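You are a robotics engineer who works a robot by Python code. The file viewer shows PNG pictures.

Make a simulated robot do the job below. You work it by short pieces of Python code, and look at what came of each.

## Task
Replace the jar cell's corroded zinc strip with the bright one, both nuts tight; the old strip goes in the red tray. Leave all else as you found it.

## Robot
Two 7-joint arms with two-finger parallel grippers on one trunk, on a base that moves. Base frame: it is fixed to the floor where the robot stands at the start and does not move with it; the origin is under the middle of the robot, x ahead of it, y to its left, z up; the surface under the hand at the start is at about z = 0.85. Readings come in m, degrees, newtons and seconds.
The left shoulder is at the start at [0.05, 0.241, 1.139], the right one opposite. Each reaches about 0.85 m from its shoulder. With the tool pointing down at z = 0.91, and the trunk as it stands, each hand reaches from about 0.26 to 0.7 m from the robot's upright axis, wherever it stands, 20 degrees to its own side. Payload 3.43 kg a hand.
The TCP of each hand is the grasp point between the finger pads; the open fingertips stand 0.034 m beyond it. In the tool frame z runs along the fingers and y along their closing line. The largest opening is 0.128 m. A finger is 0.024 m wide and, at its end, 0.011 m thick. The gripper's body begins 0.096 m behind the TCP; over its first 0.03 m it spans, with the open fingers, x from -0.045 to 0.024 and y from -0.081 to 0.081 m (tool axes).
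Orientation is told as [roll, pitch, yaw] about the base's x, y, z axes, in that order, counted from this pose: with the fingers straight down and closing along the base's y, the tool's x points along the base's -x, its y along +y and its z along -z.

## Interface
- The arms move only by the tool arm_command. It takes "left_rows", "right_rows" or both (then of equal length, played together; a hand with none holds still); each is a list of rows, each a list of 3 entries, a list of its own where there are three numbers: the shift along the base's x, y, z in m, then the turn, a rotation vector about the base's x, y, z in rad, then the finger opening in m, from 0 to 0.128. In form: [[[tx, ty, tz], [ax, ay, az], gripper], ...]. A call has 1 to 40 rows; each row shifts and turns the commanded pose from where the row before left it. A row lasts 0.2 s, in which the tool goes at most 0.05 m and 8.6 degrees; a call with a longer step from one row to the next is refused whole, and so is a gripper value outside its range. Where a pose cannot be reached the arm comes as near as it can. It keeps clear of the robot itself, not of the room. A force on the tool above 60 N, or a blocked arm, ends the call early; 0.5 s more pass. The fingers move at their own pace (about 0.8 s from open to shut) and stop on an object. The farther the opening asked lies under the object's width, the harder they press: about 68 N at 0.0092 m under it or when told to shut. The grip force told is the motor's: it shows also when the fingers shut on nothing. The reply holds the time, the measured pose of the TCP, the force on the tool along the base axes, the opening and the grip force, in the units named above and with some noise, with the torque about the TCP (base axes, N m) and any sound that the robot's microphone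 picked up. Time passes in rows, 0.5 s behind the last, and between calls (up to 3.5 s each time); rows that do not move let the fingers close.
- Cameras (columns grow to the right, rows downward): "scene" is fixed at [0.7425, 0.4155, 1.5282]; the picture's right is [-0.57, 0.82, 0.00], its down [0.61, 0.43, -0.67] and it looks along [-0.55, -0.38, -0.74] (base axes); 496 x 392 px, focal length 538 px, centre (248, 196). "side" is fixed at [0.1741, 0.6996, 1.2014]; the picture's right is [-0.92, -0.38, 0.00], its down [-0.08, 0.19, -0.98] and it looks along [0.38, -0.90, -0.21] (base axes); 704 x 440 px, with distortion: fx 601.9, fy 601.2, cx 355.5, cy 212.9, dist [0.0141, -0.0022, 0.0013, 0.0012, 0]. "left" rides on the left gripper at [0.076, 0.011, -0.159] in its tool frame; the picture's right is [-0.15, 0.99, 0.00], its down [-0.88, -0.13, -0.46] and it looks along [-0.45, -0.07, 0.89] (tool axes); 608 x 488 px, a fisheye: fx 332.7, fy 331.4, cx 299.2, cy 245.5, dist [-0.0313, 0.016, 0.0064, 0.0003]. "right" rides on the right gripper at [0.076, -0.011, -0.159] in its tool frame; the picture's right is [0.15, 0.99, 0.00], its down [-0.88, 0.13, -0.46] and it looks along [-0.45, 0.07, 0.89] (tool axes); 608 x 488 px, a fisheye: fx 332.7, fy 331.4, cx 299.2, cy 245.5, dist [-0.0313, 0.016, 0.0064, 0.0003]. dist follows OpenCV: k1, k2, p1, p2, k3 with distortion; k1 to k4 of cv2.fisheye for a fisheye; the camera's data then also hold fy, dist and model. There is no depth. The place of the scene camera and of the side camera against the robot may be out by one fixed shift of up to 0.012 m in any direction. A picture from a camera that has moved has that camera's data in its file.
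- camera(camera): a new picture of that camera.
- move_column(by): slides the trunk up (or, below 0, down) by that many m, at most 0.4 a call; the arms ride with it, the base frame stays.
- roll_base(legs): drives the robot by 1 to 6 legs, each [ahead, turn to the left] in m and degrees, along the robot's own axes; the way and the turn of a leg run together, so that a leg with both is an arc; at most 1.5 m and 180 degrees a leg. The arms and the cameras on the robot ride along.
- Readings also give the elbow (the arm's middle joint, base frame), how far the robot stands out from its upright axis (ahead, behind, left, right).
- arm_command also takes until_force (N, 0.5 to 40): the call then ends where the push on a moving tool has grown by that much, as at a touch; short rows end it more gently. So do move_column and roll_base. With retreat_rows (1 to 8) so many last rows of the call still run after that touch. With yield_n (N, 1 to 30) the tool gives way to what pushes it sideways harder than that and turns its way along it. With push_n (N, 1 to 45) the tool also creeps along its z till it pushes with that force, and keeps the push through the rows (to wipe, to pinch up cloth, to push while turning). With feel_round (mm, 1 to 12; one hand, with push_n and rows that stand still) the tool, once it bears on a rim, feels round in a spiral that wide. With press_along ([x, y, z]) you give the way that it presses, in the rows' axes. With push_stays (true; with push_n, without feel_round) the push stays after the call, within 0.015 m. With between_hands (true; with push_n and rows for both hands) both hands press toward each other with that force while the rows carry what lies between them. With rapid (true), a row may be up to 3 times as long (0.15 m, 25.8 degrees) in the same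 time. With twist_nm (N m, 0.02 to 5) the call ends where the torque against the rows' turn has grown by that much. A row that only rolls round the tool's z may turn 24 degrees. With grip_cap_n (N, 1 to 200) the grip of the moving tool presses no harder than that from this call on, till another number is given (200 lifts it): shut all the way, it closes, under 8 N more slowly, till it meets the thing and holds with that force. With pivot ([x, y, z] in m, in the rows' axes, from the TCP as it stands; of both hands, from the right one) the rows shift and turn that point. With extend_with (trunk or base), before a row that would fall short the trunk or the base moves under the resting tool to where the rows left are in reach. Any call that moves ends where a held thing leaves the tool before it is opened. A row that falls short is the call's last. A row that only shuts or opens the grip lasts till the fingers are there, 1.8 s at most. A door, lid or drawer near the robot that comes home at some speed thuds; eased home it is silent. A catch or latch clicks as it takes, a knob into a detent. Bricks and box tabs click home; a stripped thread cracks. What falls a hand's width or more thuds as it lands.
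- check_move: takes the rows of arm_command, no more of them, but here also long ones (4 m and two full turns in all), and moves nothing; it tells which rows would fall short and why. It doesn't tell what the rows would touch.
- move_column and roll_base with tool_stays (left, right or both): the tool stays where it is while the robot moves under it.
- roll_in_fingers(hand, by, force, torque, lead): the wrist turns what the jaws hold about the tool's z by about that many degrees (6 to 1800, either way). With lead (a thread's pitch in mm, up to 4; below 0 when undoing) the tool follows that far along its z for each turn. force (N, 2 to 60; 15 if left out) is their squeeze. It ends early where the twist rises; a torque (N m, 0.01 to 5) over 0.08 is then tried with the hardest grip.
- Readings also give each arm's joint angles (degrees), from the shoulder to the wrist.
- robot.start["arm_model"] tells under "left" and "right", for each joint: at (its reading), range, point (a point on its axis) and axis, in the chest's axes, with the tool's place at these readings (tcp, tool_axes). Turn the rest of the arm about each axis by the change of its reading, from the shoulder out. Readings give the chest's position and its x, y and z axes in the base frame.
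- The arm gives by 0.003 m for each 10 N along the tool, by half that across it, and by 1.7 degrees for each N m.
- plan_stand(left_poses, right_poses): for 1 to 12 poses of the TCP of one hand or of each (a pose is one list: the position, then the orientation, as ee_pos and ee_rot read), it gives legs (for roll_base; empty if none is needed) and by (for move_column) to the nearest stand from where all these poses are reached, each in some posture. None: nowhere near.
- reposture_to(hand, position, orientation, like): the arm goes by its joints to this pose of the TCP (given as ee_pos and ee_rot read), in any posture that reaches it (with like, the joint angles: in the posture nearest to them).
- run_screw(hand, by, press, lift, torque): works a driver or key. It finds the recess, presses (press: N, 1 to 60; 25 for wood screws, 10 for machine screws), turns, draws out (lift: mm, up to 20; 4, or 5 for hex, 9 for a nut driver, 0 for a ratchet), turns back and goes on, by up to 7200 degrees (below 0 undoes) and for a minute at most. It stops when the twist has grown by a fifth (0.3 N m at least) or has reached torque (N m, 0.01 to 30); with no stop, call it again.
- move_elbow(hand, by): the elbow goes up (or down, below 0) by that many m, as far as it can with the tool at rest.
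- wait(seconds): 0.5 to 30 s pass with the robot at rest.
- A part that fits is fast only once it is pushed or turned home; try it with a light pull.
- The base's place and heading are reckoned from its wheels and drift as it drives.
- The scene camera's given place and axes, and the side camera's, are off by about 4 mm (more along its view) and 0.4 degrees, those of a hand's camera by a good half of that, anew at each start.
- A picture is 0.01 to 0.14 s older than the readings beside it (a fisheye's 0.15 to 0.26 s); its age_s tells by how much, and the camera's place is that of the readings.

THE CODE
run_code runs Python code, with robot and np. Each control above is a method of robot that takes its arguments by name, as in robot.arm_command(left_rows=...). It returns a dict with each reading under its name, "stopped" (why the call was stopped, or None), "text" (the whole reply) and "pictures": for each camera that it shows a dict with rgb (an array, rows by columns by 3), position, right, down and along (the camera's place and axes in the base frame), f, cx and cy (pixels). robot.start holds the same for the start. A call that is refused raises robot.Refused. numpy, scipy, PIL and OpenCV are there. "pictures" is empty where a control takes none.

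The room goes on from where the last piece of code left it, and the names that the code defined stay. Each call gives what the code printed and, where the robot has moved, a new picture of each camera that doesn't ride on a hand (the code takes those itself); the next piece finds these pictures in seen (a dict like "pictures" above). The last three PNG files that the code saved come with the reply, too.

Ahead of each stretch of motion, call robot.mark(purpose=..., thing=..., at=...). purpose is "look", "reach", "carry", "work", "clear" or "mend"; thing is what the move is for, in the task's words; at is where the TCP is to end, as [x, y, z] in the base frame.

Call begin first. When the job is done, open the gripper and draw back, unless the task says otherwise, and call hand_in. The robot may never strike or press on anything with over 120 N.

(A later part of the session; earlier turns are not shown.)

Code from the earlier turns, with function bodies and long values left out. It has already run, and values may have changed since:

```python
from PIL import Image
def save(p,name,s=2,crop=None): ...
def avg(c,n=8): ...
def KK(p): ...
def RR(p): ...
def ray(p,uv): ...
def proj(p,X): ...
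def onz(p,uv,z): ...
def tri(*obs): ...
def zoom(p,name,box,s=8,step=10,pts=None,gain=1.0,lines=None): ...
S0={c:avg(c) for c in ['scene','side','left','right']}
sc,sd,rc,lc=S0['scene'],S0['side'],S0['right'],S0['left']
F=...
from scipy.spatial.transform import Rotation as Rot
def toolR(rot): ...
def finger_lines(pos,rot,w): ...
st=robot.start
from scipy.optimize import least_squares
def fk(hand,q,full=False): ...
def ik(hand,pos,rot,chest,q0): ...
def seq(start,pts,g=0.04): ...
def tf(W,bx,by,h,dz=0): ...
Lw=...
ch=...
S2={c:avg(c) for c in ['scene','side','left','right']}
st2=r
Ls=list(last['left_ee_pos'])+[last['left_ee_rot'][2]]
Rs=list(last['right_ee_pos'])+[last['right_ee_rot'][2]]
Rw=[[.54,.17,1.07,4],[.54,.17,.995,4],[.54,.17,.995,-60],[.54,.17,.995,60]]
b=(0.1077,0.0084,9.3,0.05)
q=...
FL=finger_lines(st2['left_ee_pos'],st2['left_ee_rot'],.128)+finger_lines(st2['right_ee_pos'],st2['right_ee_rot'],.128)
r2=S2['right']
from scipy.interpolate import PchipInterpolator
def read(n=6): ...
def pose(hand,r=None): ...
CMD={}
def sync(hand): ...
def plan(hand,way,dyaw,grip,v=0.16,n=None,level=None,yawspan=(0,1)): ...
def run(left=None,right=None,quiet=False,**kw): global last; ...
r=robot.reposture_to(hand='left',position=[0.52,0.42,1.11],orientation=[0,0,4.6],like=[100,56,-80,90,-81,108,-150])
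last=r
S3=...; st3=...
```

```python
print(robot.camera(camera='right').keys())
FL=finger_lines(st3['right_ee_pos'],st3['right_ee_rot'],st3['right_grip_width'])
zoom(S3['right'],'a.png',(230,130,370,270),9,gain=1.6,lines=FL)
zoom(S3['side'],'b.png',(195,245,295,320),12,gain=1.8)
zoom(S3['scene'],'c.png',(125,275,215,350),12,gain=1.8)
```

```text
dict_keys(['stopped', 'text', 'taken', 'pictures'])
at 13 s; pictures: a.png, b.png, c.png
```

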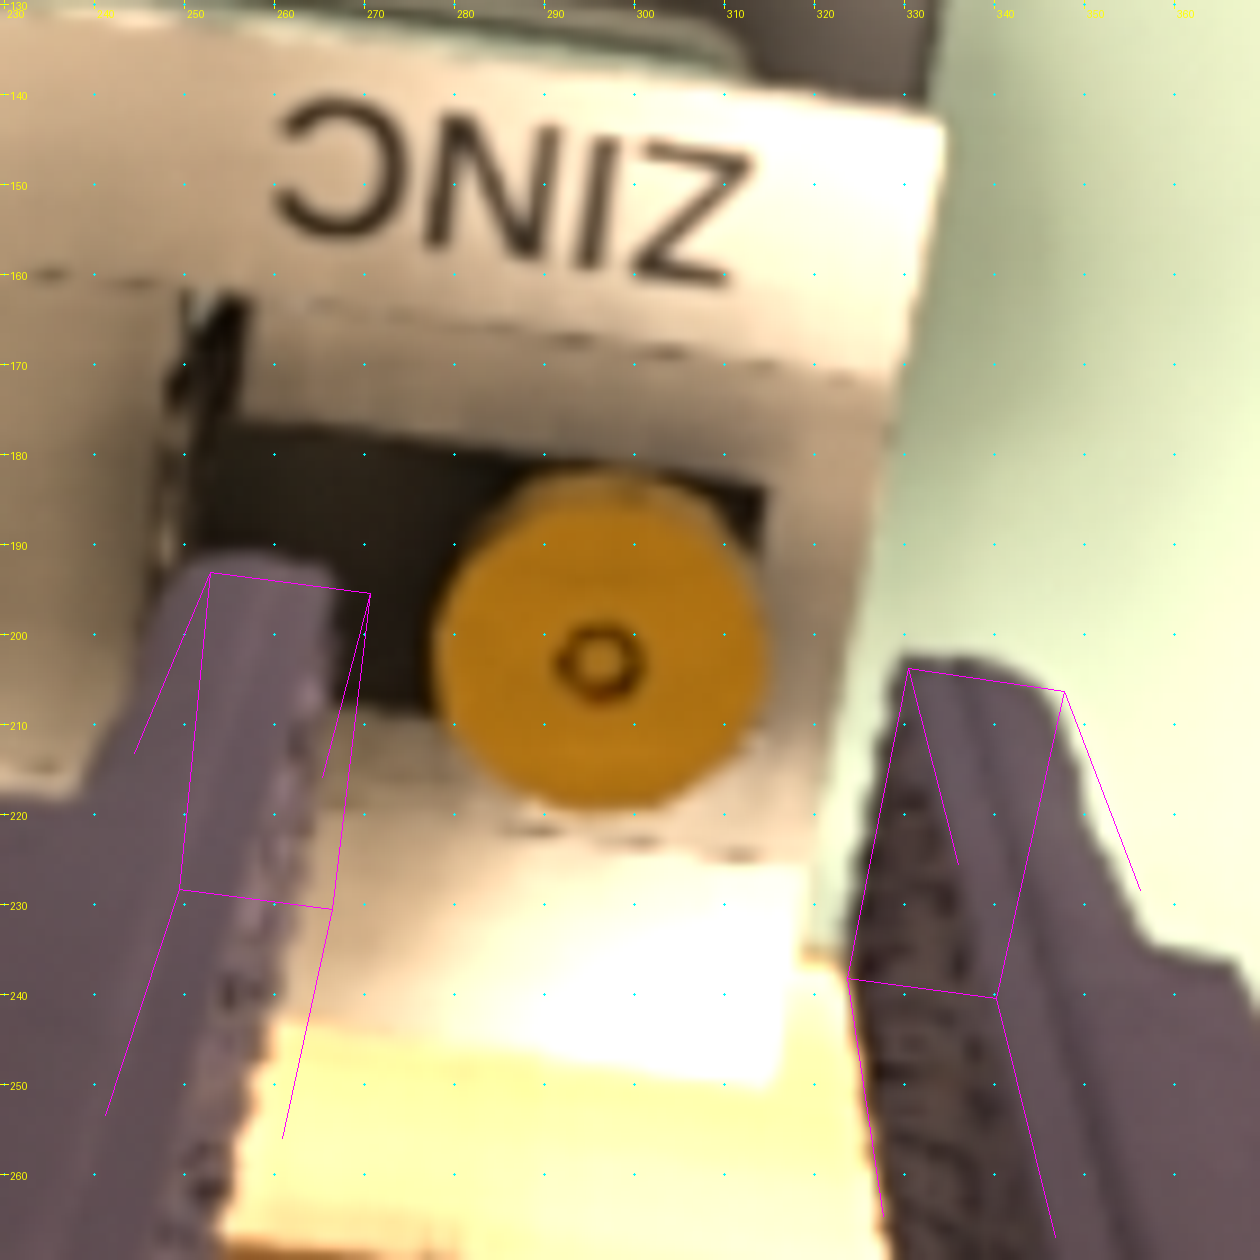

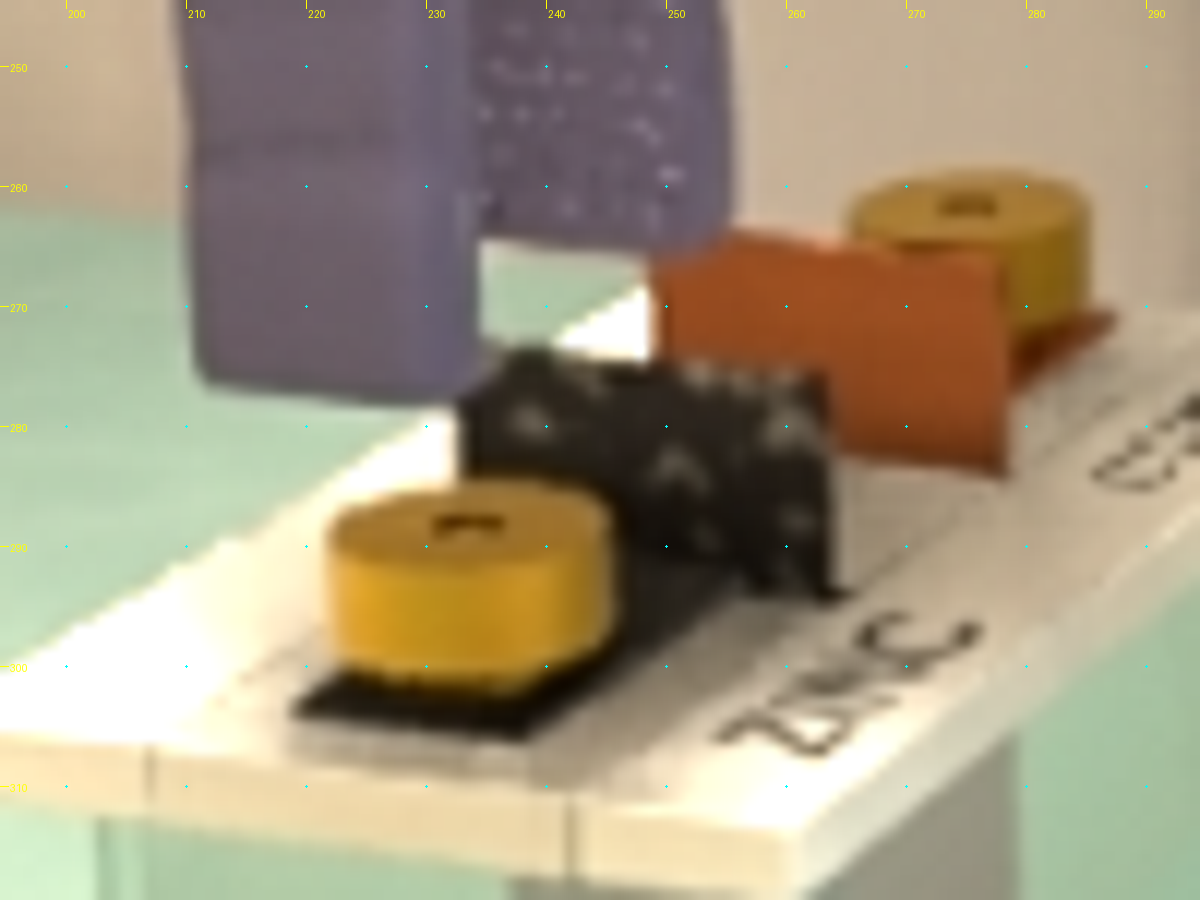

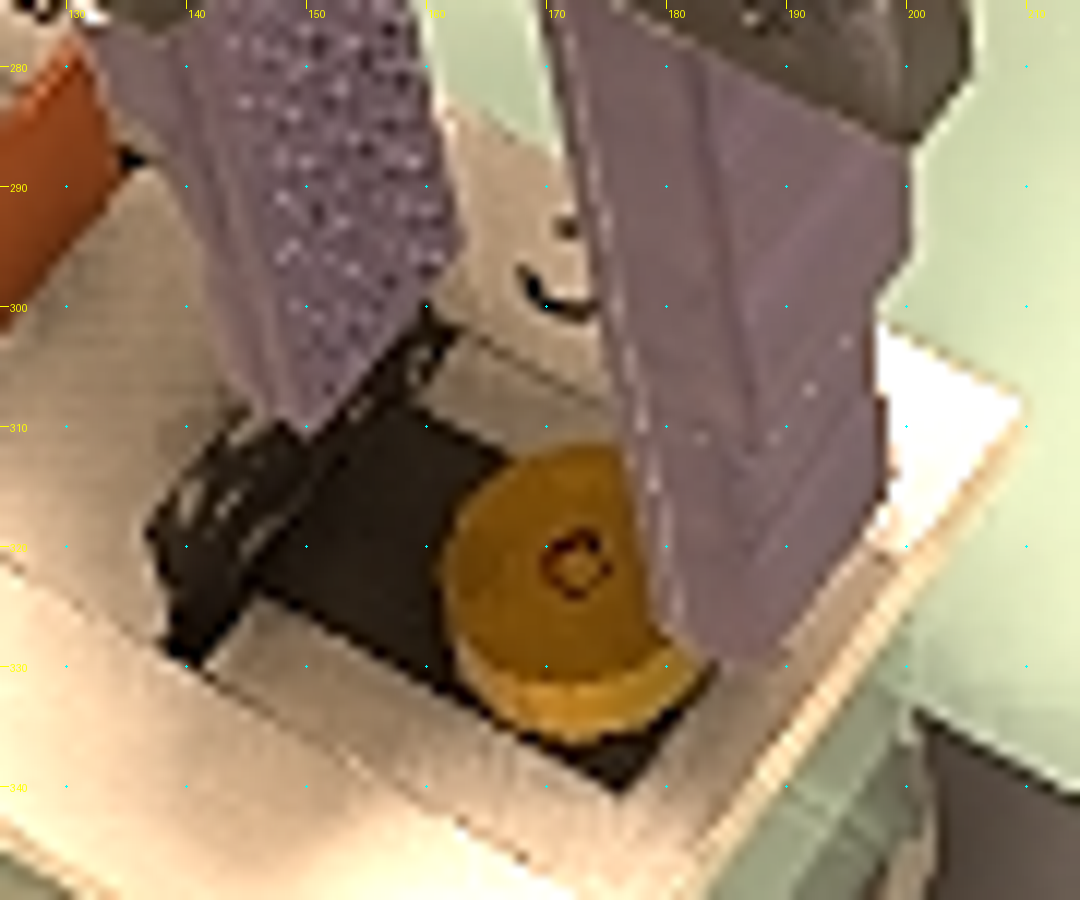

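```python
zoom(S3['right'],'a.png',(125,100,265,240),8,gain=1.6)
zoom(S3['left'],'b.png',(0,140,170,300),7,gain=1.4)
zoom(S0['scene'],'c.png',(65,45,195,135),9,gain=1.8)
```

```text
at 13 s; pictures: a.png, b.png, c.png
```

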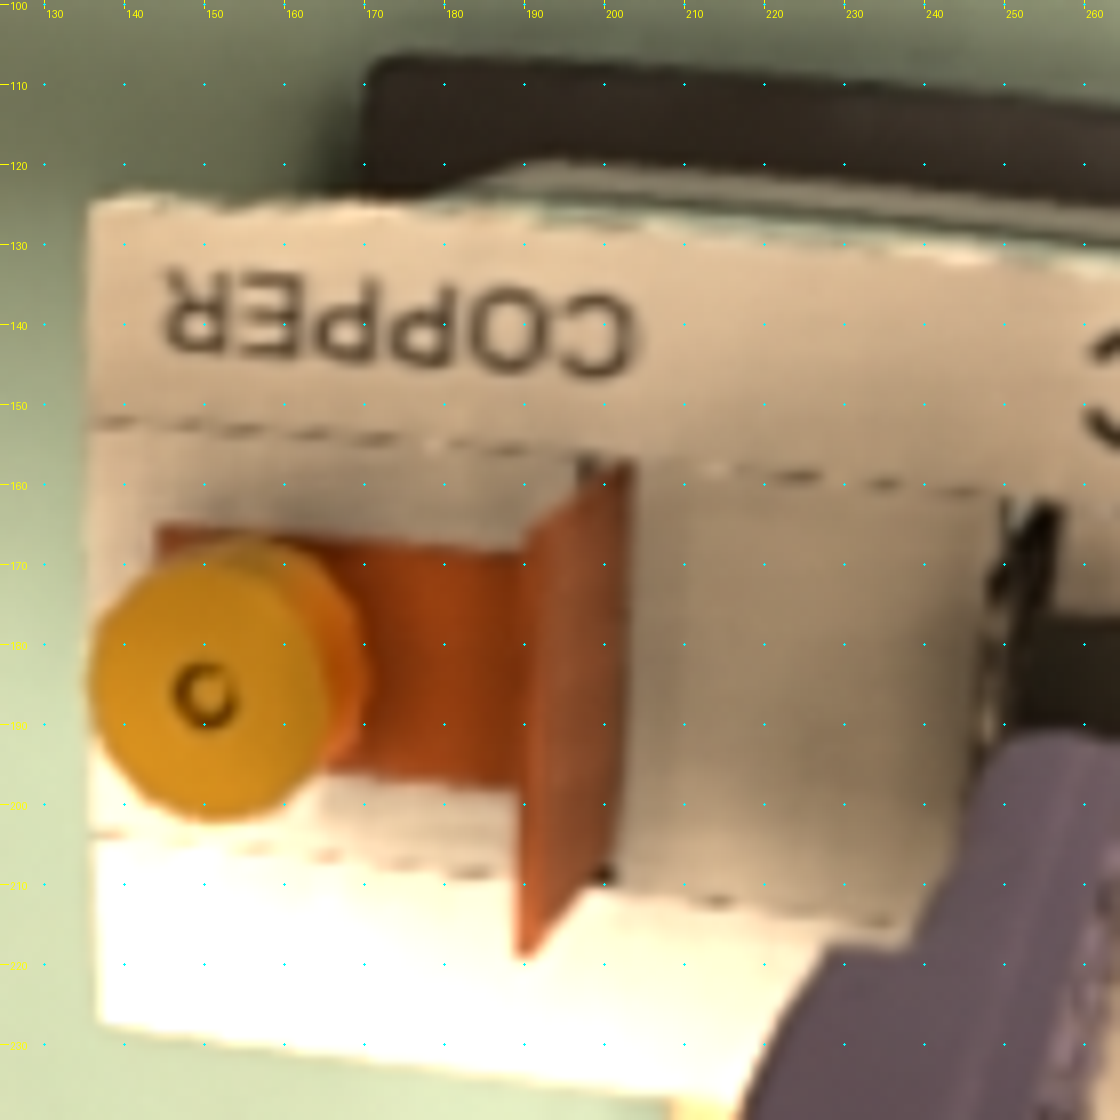

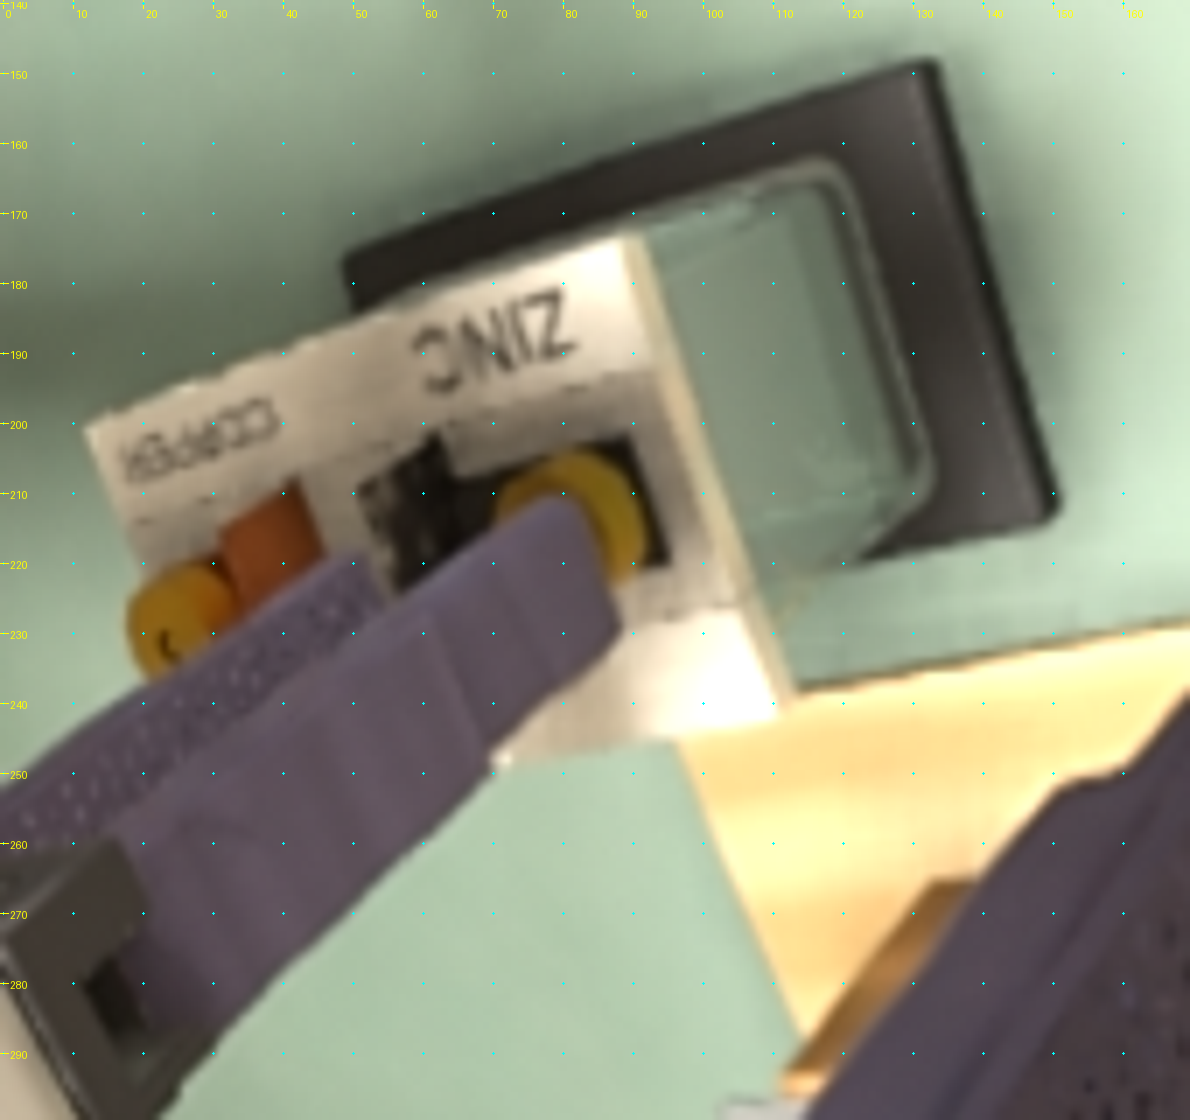

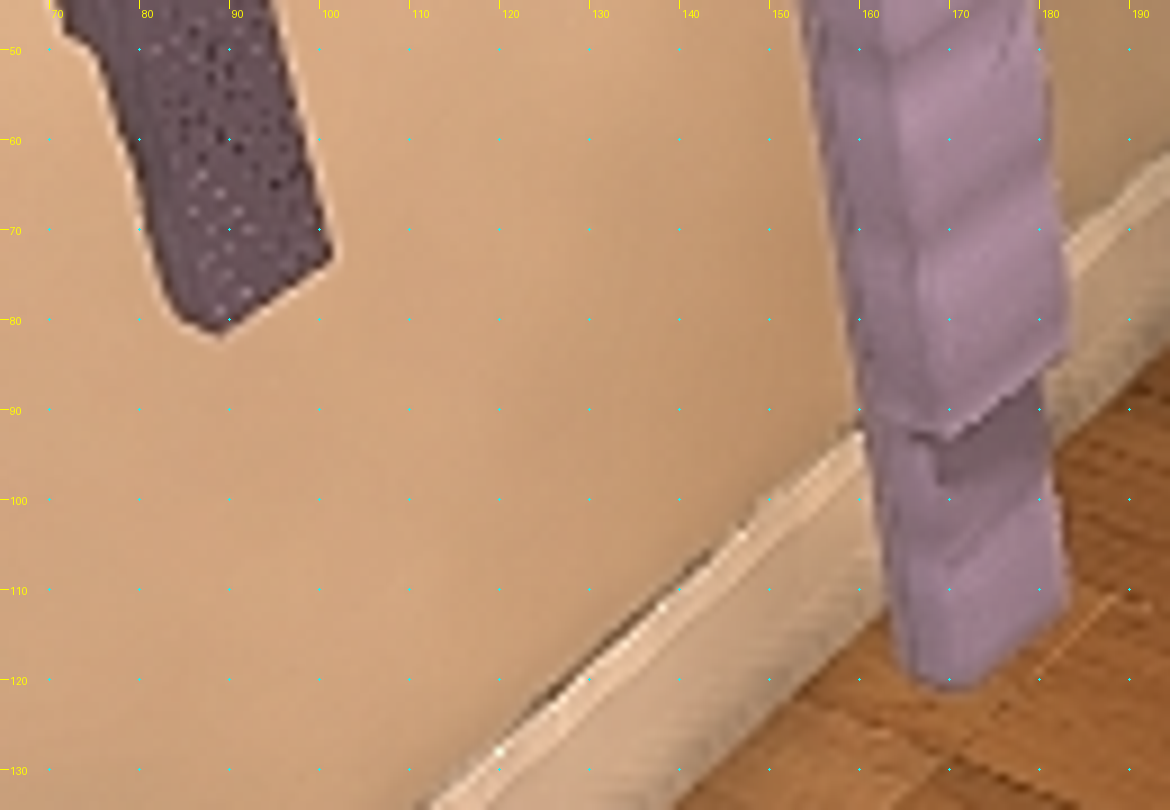

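```python
OBS=[]  # (camname, picture, epoch, point name or fixed callable, uv, sigma)
def ob(cam,p,name,uv,s=0.5,ep=1): OBS.append((cam,p,ep,name,np.array(uv,float),s))
for k,v in F.items():
    for p,uv in v:
        cam='scene' if p is sc else 'side' if p is sd else 'right'
        ob(cam,p,k,uv,0.5 if cam!='right' else 1.0,ep=0 if cam=='right' else 1)
ob('scene',sc,'lid_far_R',(64.3,307))
for k,uv in dict(znut=(374.1,232.4),cnut=(289.8,214.2),lid_near_R=(280.3,172.6),lid_near_L=(397,201.3),lid_far_L=(376,258.5),lid_far_R=(267.2,236.1),zn_top_far=(344.4,242.7),cu_top_far=(313.2,236.2),zn_slot_near=(351.2,206.6),cu_slot_near=(320.3,199.6),sp_far=(334.2,320.3),sp_hole=(314.8,300.4),sp_tab_near=(309.3,292.6),sc_far=(409.5,333),sc_near=(418.8,313.3),sc_hole=(393,313),sc_tab_near=(388.6,305.5)).items(): ob('right',S2['right'],k,uv)
for k,uv in dict(sp_far=(114.7,284.3),sp_hole=(147.7,292.4),sp_tab_near=(161.8,291.2),sc_far=(25.3,324.8),sc_near=(58.5,330),sc_hole=(69.7,333),sc_tab_near=(87.3,330.3)).items(): ob('side',sd,k,uv)
for k,uv in dict(znut=(296.1,202.9),cnut=(150.4,186.3),lid_near_R=(135.7,124.3),lid_near_L=(334.6,143),lid_far_L=(315.6,250.3),lid_far_R=(137,227.3),cu_top_far=(189.7,219.3),cu_top_near=(191,166.7),zn_slot_near=(253.7,162.2),cu_slot_near=(200.2,156.5),tab_near=(314.8,183.6)).items(): ob('right',S3['right'],k,uv)
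for k,uv in dict(lid_near_R=(11.5,200.5),lid_near_L=(88.3,173),lid_far_L=(110.5,241.5),tab_near=(89.5,201.8),tab_far=(95.2,220.2),zn_top_near=(50.6,209),cu_top_near=(30.5,214.7)).items(): ob('left',S3['left'],k,uv,0.7)
def fing(stt,hand,sx,sy,ep=1,t=0): return ('F',np.array(stt[hand+'_ee_pos']),toolR(stt[hand+'_ee_rot']),stt[hand+'_grip_width']+2*t,sx,sy,ep)
ob('scene',sc,fing(st3,'right',-1,-1),(150,311.2));ob('scene',sc,fing(st3,'right',1,-1),(163.3,295.3))
ob('side',sd,fing(st3,'right',1,1),(234.6,275.5),.7);ob('side',sd,fing(st3,'right',1,-1),(252.5,266.3),.7)
ob('right',S3['right'],fing(st3,'right',1,-1),(266.8,192.7));ob('right',S3['right'],fing(st3,'right',1,1),(329,202.2));ob('right',S3['right'],fing(st3,'right',-1,1),(323.2,237),1)
ob('scene',sc,fing(st,'right',-1,-1,0),(88.8,82.3));ob('scene',sc,fing(st,'right',1,-1,0),(102,73.2))
ob('side',sd,fing(st2,'left',-1,-1),(285.7,208.5),.7);ob('side',sd,fing(st2,'left',1,1),(249.5,253.7),.7);ob('side',sd,fing(st2,'right',-1,-1),(333.8,118.4),.7)
CAMS=['scene','side','left','right']
def corr(p,c):
    q=dict(p);R=RR(p);q['position']=np.array(p['position'])+R.T@c[:3]
    R2=Rot.from_rotvec(c[3:]).as_matrix()@R;q['right'],q['down'],q['along']=R2;return q
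def odo(X,o,inv=False):
    R=Rot.from_rotvec([0,0,o[2]]).as_matrix();t=np.array([o[0],o[1],0])
    return R.T@(X-t) if inv else R@X+t
def BA(show=True):
    global CC,PT,FE
    names=sorted({o[3] for o in OBS if isinstance(o[3],str)})
    X0=[tri(*[(o[1],o[4]) for o in OBS if isinstance(o[3],str) and o[3]==n])[0] for n in names]
    def f(x):
        C=x[:24].reshape(4,6);od=x[24:27];fe=x[27:30];X=x[30:].reshape(-1,3);res=[]
        for cam,p,ep,n,uv,s in OBS:
            if isinstance(n,str): W=X[names.index(n)]
            else:
                W=n[1]+n[2]@np.array([n[4]*(.012+fe[0]),n[5]*(n[3]/2+fe[1]),.034+fe[2]])
                if n[6]==0: W=odo(W,od)
            if ep==0: W=odo(W,od,True)
            res.append((proj(corr(p,C[CAMS.index(cam)]),W)[0]-uv)/s)
        pr=[C[0,:3]/.008,C[1,:3]/.008,C[:2,3:].ravel()/.007,C[2:,:3].ravel()/.002,C[2:,3:].ravel()/.004,od/[.003,.003,.005],fe/[.001,.001,.0003]]
        return np.concatenate(res+pr)
    s=least_squares(f,np.r_[np.zeros(30),np.ravel(X0)],x_scale=.001,loss='soft_l1',f_scale=2)
    CC=dict(zip(CAMS,s.x[:24].reshape(4,6)));PT=dict(zip(names,s.x[30:].reshape(-1,3)));FE=s.x[27:30]
    sg=np.sqrt(np.diag(np.linalg.inv(s.jac.T@s.jac)))[30:].reshape(-1,3)
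    if show:
        print(CC,'odo',s.x[24:27],'fe',FE,'rms',np.sqrt(np.mean(s.fun**2)))
        for n,g in zip(names,sg): print(n,PT[n],(g*1000).round(1))
        for i,o in enumerate(OBS):
            if np.abs(s.fun[2*i:2*i+2]).max()>2: print('  res',o[0],o[3] if isinstance(o[3],str) else 'F',o[4],s.fun[2*i:2*i+2]*o[5])
BA()
p3=corr(S3['right'],CC['right']);zt=PT['znut'][2]
print('nut dia',np.linalg.norm(onz(p3,(277.5,202),zt)-onz(p3,(315,203),zt)),onz(p3,(296.1,202.9),zt))
```

```text
{'scene': array([ 0.0003,  0.0045,  0.0071, -0.0052, -0.0003,  0.0006]), 'side': array([ 0.0002,  0.0054, -0.005 ,  0.0016, -0.0035,  0.0133]), 'left': array([ 0.0011, -0.0021,  0.0008, -0.0042, -0.0032,  0.0003]), 'right': array([ 0.0028,  0.0026, -0.0013, -0.0044,  0.0053,  0.005 ])} odo [-0.0007 -0.0007  0.0007] fe [ 0.0001  0.0009 -0.    ] rms 0.5535519695493764
cnut [0.5472 0.0611 0.9727] [0.5 0.6 0.8]
cu_slot_near [0.5229 0.0929 0.9567] [0.4 0.5 0.8]
cu_top_far [0.5643 0.0964 0.9784] [0.4 0.5 0.8]
cu_top_near [0.5249 0.0933 0.9791] [0.4 0.5 0.8]
lid_far_L [0.579  0.1935 0.9559] [0.4 0.4 0.8]
lid_far_R [0.5919 0.0434 0.9567] [0.6 0.7 1. ]
lid_near_L [0.493  0.1861 0.9561] [0.4 0.4 0.7]
lid_near_R [0.5056 0.0361 0.9566] [0.5 0.6 0.8]
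sc_far [0.6897 0.3085 0.9568] [1.1 0.9 1.2]
sc_hole [0.672  0.2725 0.9368] [1.  0.8 1.2]
sc_near [0.6496 0.3042 0.9563] [1.  0.8 1.1]
sc_tab_near [0.6614 0.2591 0.9362] [1.  0.8 1.2]
sp_far [0.6996 0.1783 0.9565] [1.1 0.8 1.2]
sp_hole [0.6839 0.1418 0.9371] [1.  0.8 1.2]
sp_tab_near [0.6728 0.1292 0.9364] [0.9 0.8 1.2]
tab_far [0.5492 0.1811 0.9571] [0.5 0.7 0.9]
tab_near [0.5253 0.1793 0.9574] [0.4 0.4 0.7]
zn_slot_near [0.5196 0.1329 0.9564] [0.4 0.4 0.8]
zn_top_far [0.5611 0.1363 0.9781] [0.5 0.5 0.8]
zn_top_near [0.5215 0.1328 0.9787] [0.5 0.7 0.8]
znut [0.538  0.1686 0.9723] [0.4 0.3 0.7]
  res side F [252.5 266.3] [-1.5175 -0.695 ]
nut dia 0.02594857605437152 [0.5378 0.1685 0.9723]
at 13 s; pictures: none, as the robot has not moved
```

```python
sync('right')
robot.mark(purpose="reach",thing="zinc nut",at=[0.538,0.1686,0.9958])
run(right=plan('right',[[0.538,0.1686,0.9958]],0,0.034,v=0.04),until_force=8)
if not last['stopped']:
    Z=[0.,0.,0.]
    run(right=[[Z,Z,0.0]]+[[Z,Z,0.0]]*2,grip_cap_n=40)
S4={c:avg(c) for c in ['scene','side','left','right']}; st4=last
zoom(S4['right'],'a.png',(220,150,380,290),7,gain=1.6)
zoom(S4['side'],'b.png',(195,245,295,320),10,gain=1.8)
```

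```text
right cmd [0.538  0.1686 0.9958] pos [0.5382, 0.1672, 0.9979] [-0.1, 0.0, 4.5] F [0.1, 0.1, -1.7] T [0.0, -0.02, 0.0] w 0.0341 0.0 q [100.4, -4.4, -95.6, 70.9, -78.0, 87.6, -100.6]
['clock: 14.6', "right joints allow a turn about the tool's z of: [280.0, -70.0]", 'chest position: [0.1077, 0.0084, 1.1883]', 'stops so far: 1']
right cmd [0.538  0.1686 0.9958] pos [0.5375, 0.1683, 0.9955] [0.0, 0.0, 4.6] F [0.9, 3.1, -1.1] T [0.04, -0.13, -0.05] w 0.0248 37.6 q [100.4, -4.4, -95.6, 71.0, -78.1, 87.4, -100.6]
['clock: 16.2', "right joints allow a turn about the tool's z of: [280.0, -70.0]", 'chest position: [0.1078, 0.0088, 1.1883]', 'stops so far: 1']
at 16 s; pictures: scene, side, a.png, b.png
```

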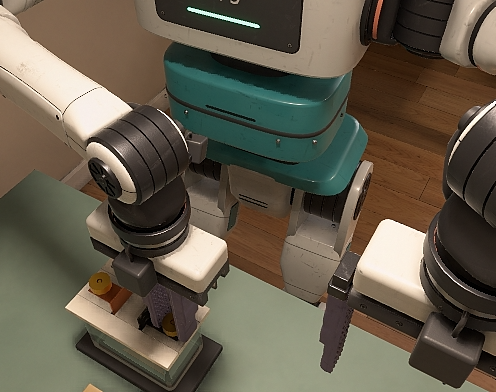

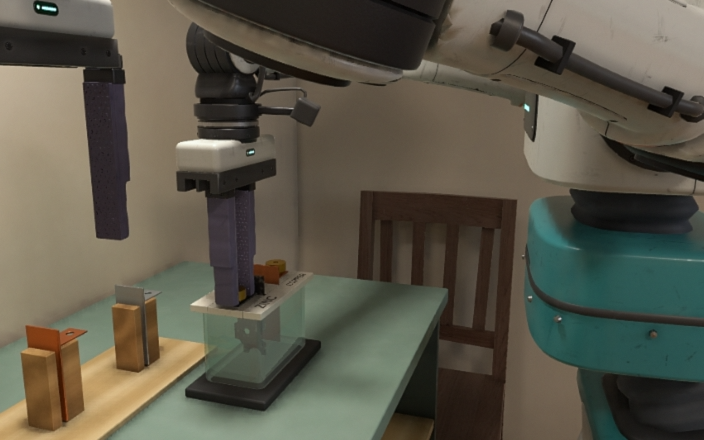

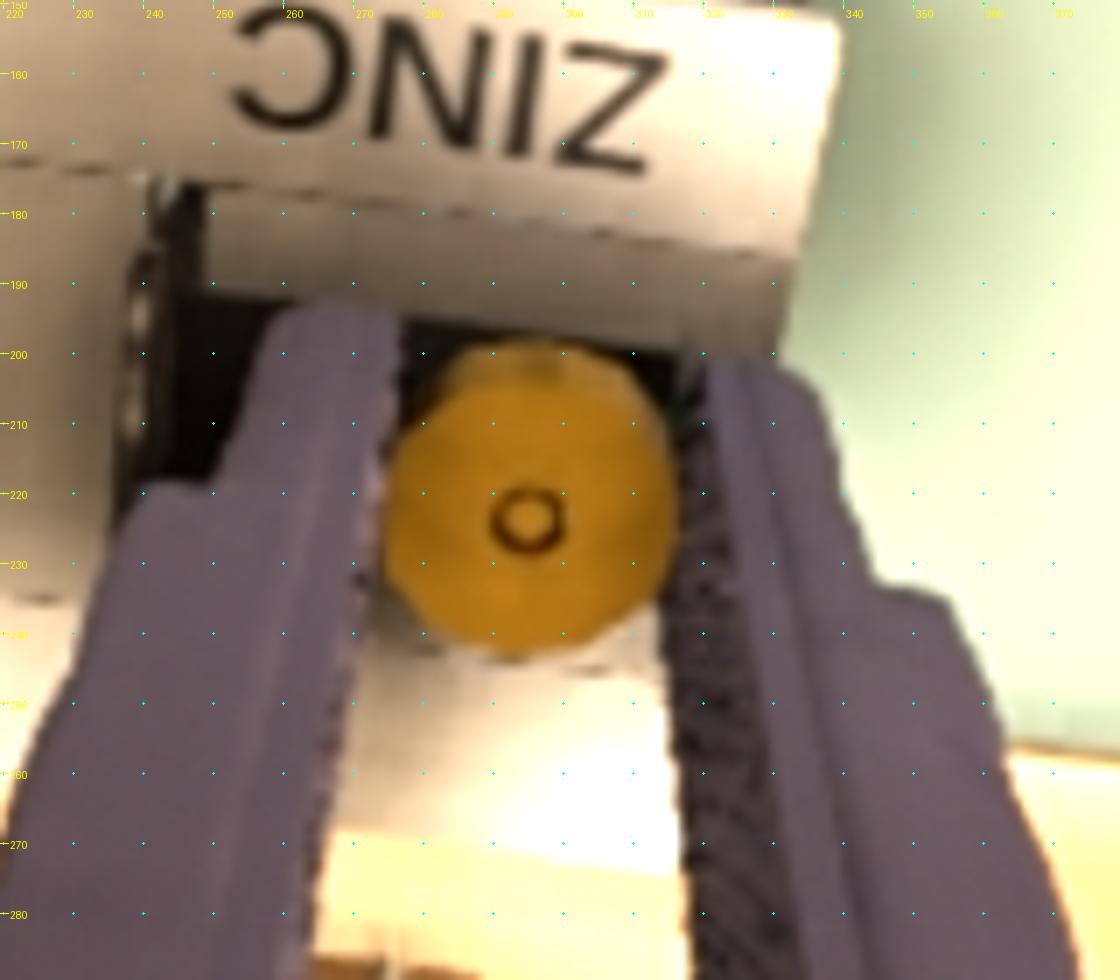

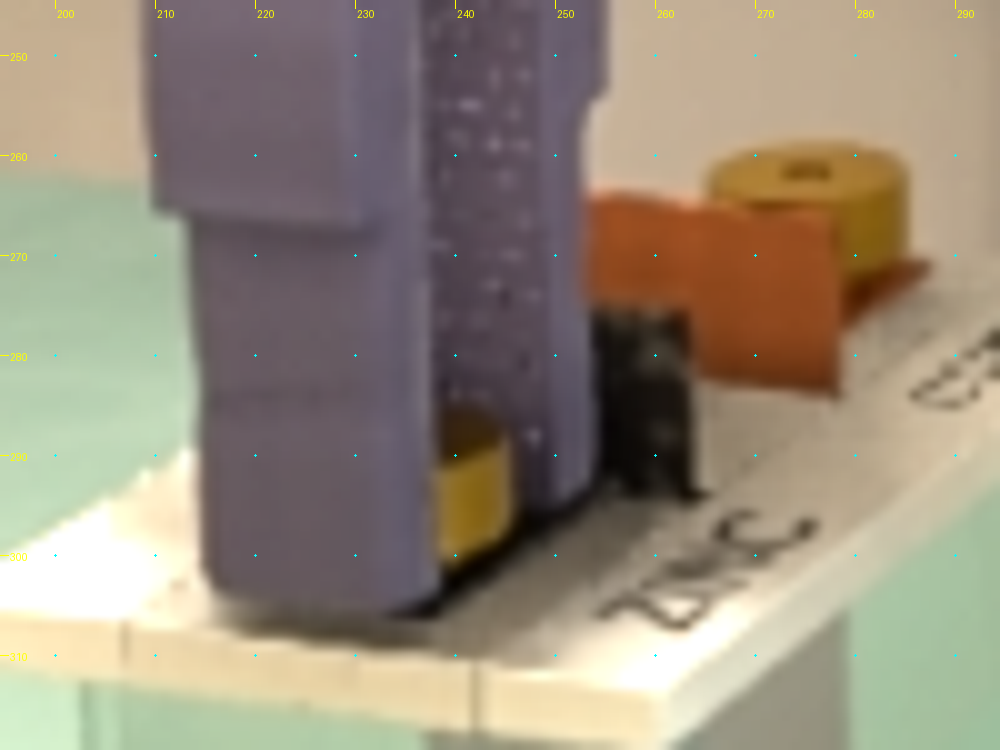

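```python
robot.mark(purpose="work",thing="zinc nut",at=[0.538,0.1686,0.996])
for a in (2,3,5):
    run(right=[[Z,[0,0,float(np.radians(a))],0.0]])
    if abs(last['right_torque'][2])>0.8: break
S5={c:avg(c,4) for c in ['scene','side','left','right']}
zoom(S5['right'],'a.png',(220,150,380,290),7,gain=1.6)
zoom(S5['side'],'b.png',(195,245,295,320),10,gain=1.8)
```

```text
right cmd [0.538  0.1686 0.9958] pos [0.5375, 0.1682, 0.9955] [-0.1, 0.0, 6.2] F [1.4, 3.5, 0.2] T [0.08, -0.02, -0.08] w 0.0248 38.2 q [100.3, -4.3, -95.5, 71.1, -78.2, 87.4, -102.1]
['clock: 16.8', "right joints allow a turn about the tool's z of: [280.0, -70.0]", 'chest position: [0.1078, 0.0088, 1.1883]', 'stops so far: 1']
right cmd [0.538  0.1686 0.9958] pos [0.5375, 0.1681, 0.9955] [0.1, -0.1, 9.2] F [0.1, 2.7, -0.9] T [-0.11, -0.08, -0.14] w 0.0248 38.2 q [100.2, -4.4, -95.4, 71.0, -78.4, 87.5, -105.0]
['clock: 17.2', "right joints allow a turn about the tool's z of: [290.0, -60.0]", 'chest position: [0.1076, 0.0086, 1.1883]', 'stops so far: 1']
right cmd [0.538  0.1686 0.9958] pos [0.5375, 0.168, 0.9955] [0.0, 0.0, 14.4] F [-0.5, 1.8, 0.4] T [0.01, 0.03, -0.1] w 0.0248 37.9 q [100.0, -4.3, -95.1, 71.0, -78.7, 87.8, -110.3]
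['clock: 17.7', "right joints allow a turn about the tool's z of: [290.0, -60.0]", 'chest position: [0.1075, 0.0086, 1.1883]', 'stops so far: 1']
at 18 s; pictures: scene, side, a.png, b.png
```

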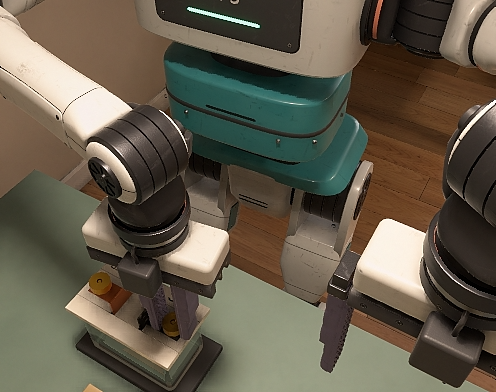

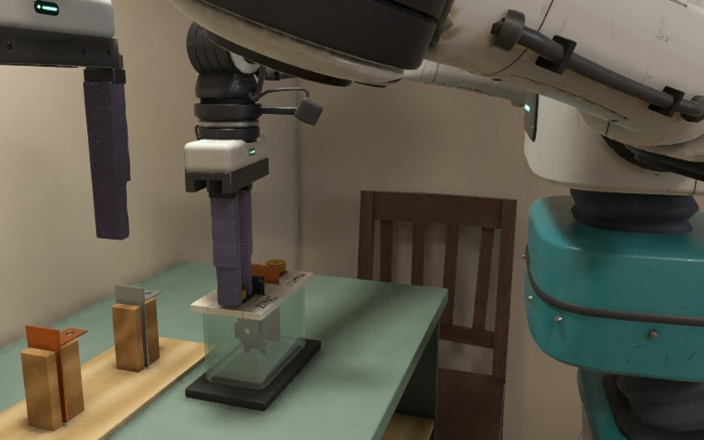

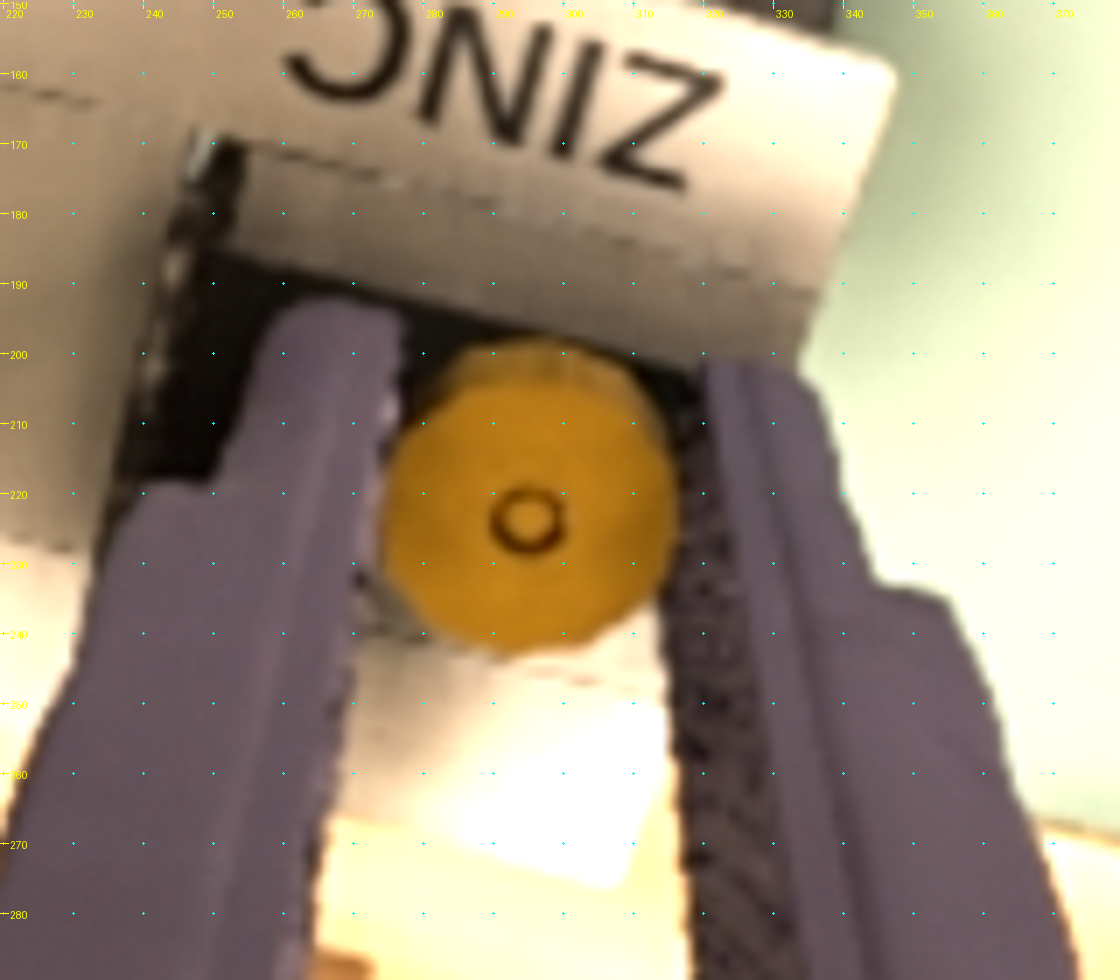

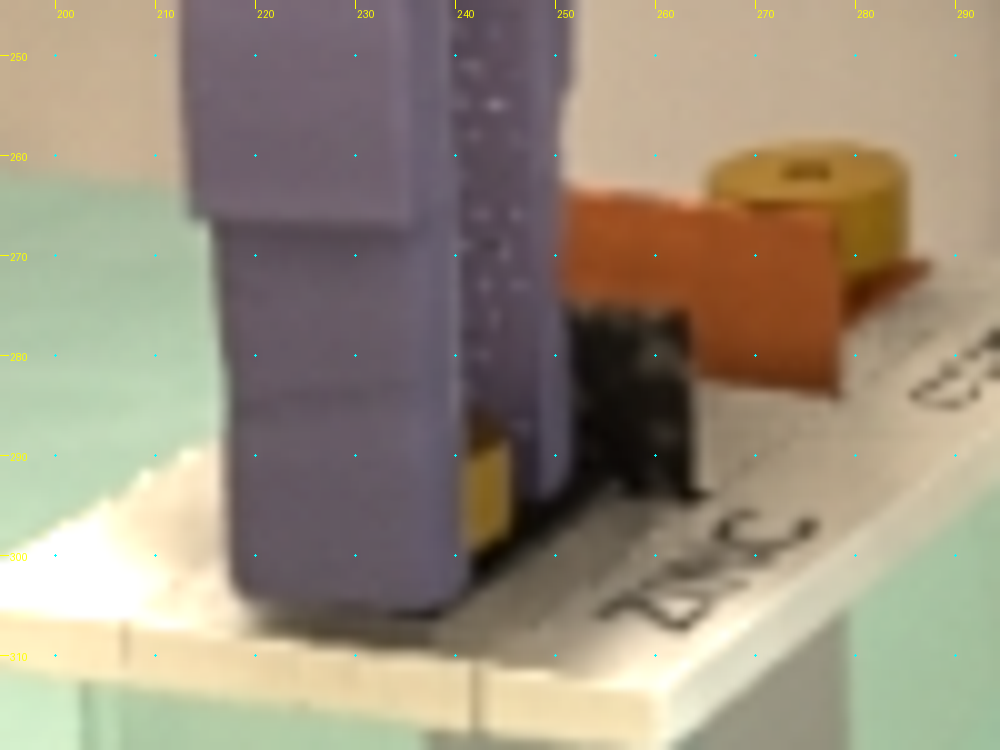

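```python
run(right=[[[0,0,0.00003],[0,0,float(np.radians(12))],0.0]]*3)
if abs(last['right_torque'][2])<0.1:
    r=robot.roll_in_fingers(hand='right',by=-360,force=20,lead=-1.0);last=r;print(r['text'])
S6={c:avg(c,6) for c in ['scene','side','left','right']};st6=last
zoom(S6['right'],'a.png',(220,150,380,290),7,gain=1.6)
zoom(S6['side'],'b.png',(195,245,295,320),10,gain=1.8)
zoom(S6['left'],'c.png',(0,160,140,270),8,gain=1.4)
```

```text
right cmd [0.538  0.1686 0.9959] pos [0.5381, 0.1676, 0.9964] [0.0, 0.0, 50.4] F [0.2, 0.2, 0.6] T [0.01, -0.02, -0.03] w 0.0248 38.0 q [98.6, -4.1, -93.2, 71.1, -80.6, 89.2, -146.1]
['clock: 18.8', "right joints allow a turn about the tool's z of: [330.0, -20.0]", 'chest position: [0.1076, 0.0084, 1.1883]', 'stops so far: 1']
clock: 36.3
left_ee_pos: [0.5203, 0.419, 1.1111]
left_ee_rot: [-0.1, 0.0, 4.5]
left_contact_force: [0.0, 0.3, -0.5]
left_mean force: [0.47, 0.16, -0.03]
left_torque: [-0.01, 0.01, -0.02]
left_grip_width: 0.1279
left_grip_force: 0.0
left_joint angles: [106.2, 55.5, -84.1, 88.9, -80.7, 109.3, -149.4]
left_elbow: [0.2608, 0.5274, 1.245]
right_ee_pos: [0.5384, 0.1688, 0.9986]
right_ee_rot: [0.0, -0.3, 51.5]
right_contact_force: [-0.5, -0.7, 0.0]
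right_mean force: [-0.29, -0.31, -2.33]
right_torque: [-0.01, -0.03, 0.0]
right_grip_width: 0.0389
right_grip_force: 0.0
right_joint angles: [96.3, -4.2, -89.5, 70.8, -84.3, 91.8, -146.9]
right_elbow: [0.4922, -0.1292, 1.2196]
trunk travel left (down, up): [-0.36, 0.041]
robot x, y, heading: [0.1092, 0.0081, 9.2]
stands out: [0.522, 0.28, 0.549, 0.295]
chest position: [0.1076, 0.0084, 1.1883]
chest axes: [[0.9866, 0.1633, 0.0001], [-0.1633, 0.9866, 0.0], [-0.0001, 0.0, 1.0]]
stops so far: 1
fingers rolled: -360.0
strokes: 3
at 36 s; pictures: scene, side, a.png, b.png, c.png
```

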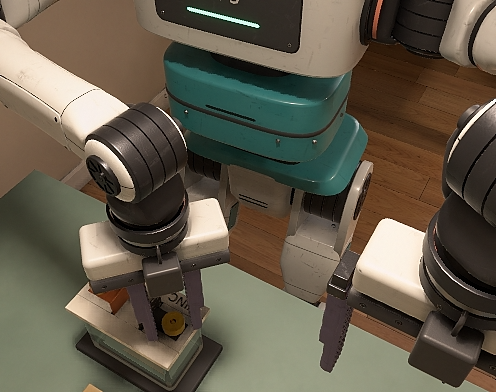

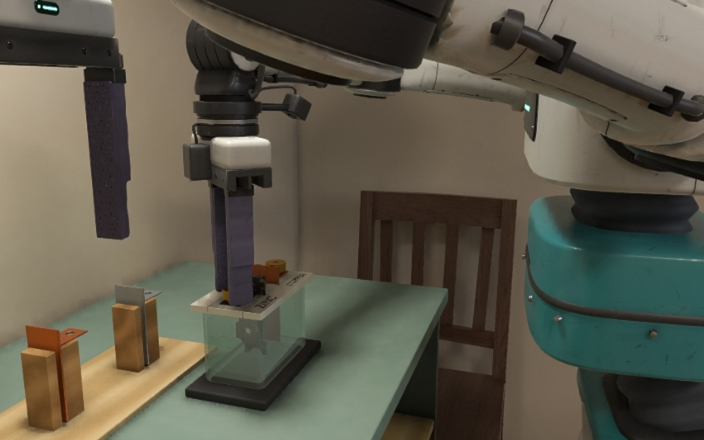

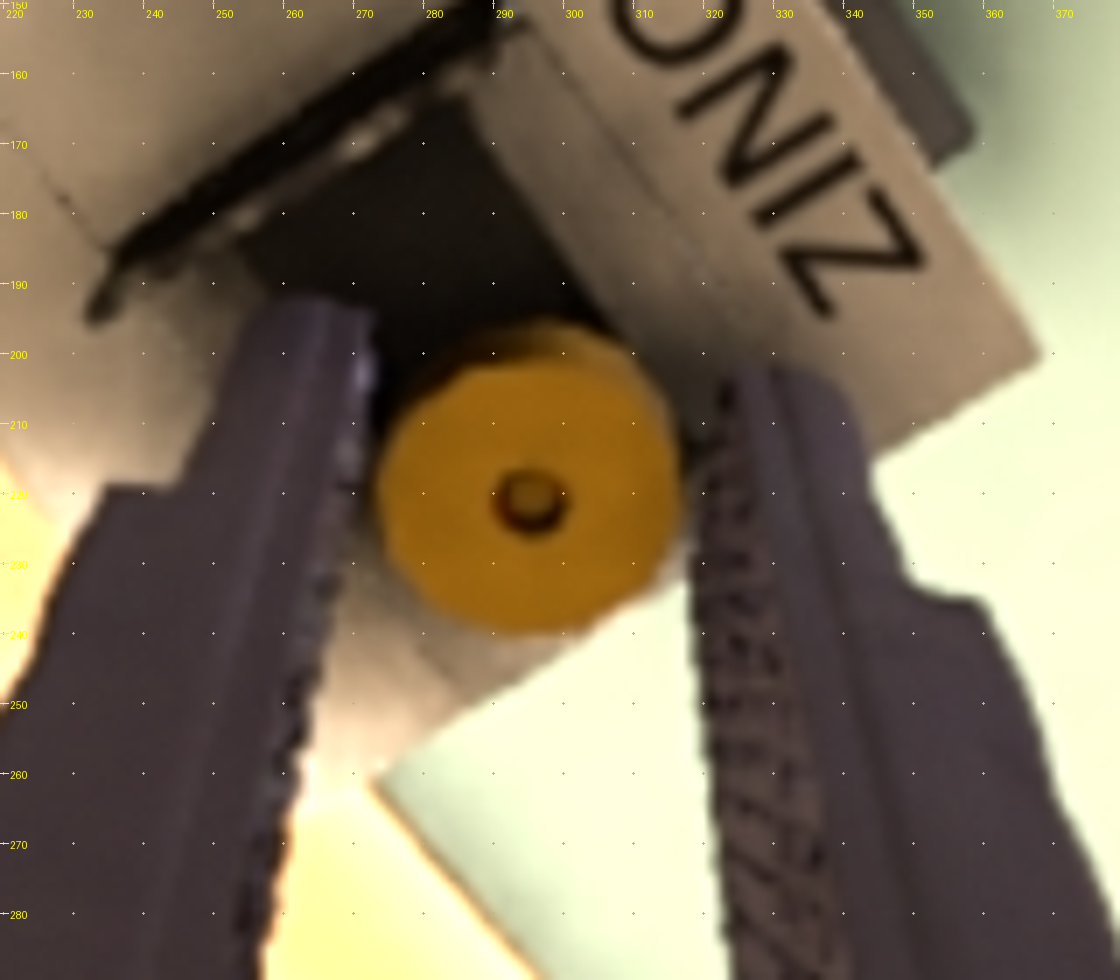

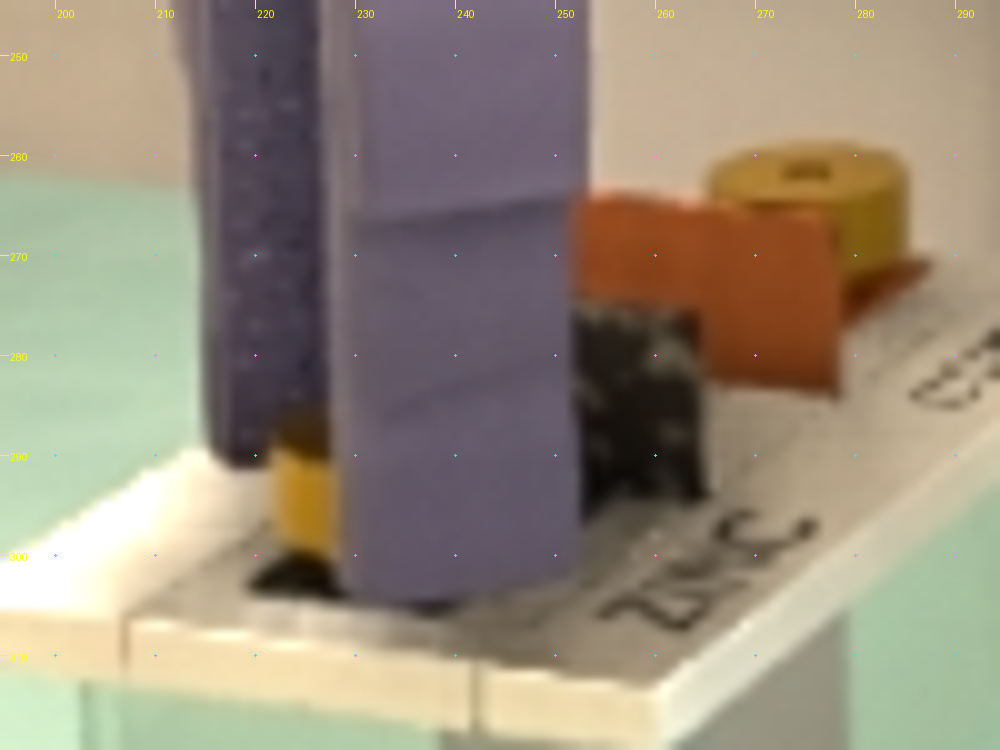

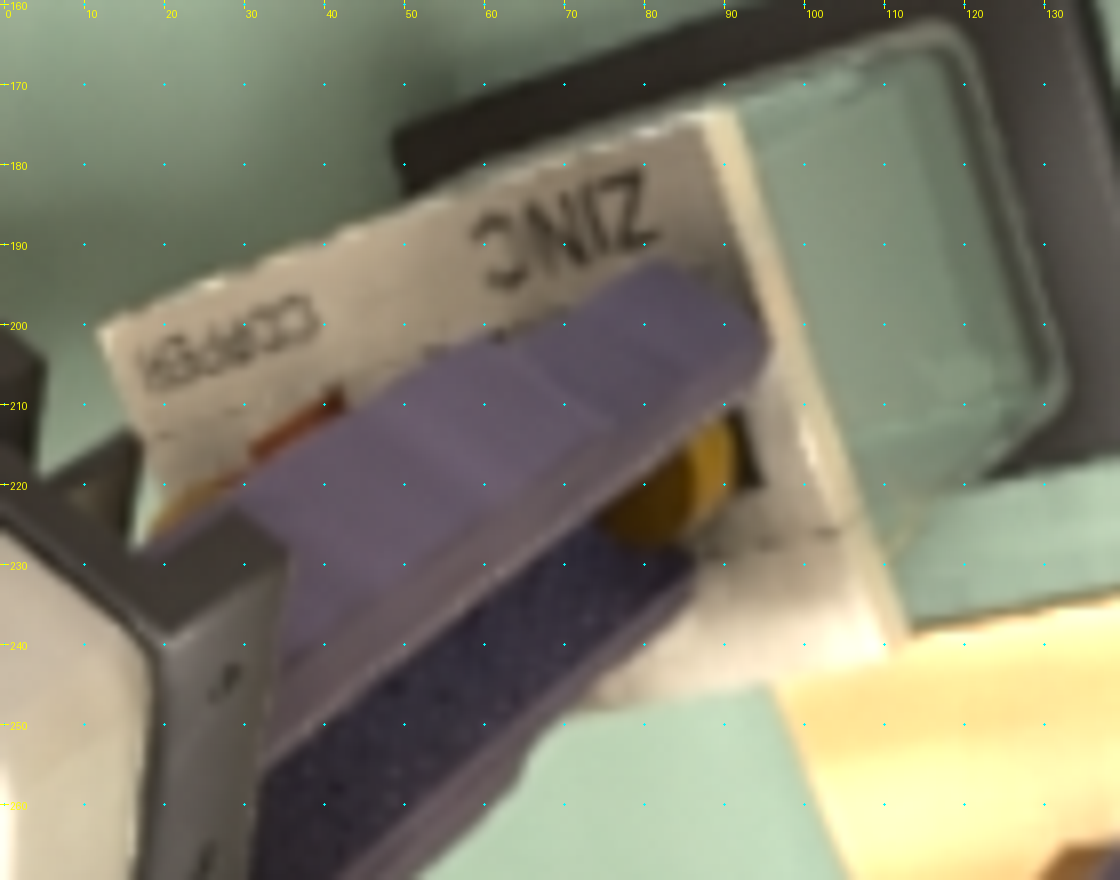

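```python
def two(pa,pb,name,box,s,gain=1.5):
    zoom(pa,'t1.png',box,s,step=5,gain=gain);zoom(pb,'t2.png',box,s,step=5,gain=gain)
    a,b=Image.open('t1.png'),Image.open('t2.png');im=Image.new('RGB',(a.width*2,a.height));im.paste(a,(0,0));im.paste(b,(a.width,0))
    import os;os.remove('t1.png');os.remove('t2.png');im.save(name)
two(S0['scene'],S6['scene'],'a.png',(155,305,190,345),18)
two(S3['side'],S6['side'],'b.png',(215,280,245,310),20)
print(proj(sc,[[.54,.17,.98],[.54,.17,.981]]),proj(sd,[[.54,.17,.98],[.54,.17,.981]]))
```

```text
[[173.303  319.2154]
 [173.2124 318.7744]] [[233.5004 289.8828]
 [233.4626 289.0173]]
at 36 s; pictures: a.png, b.png
```

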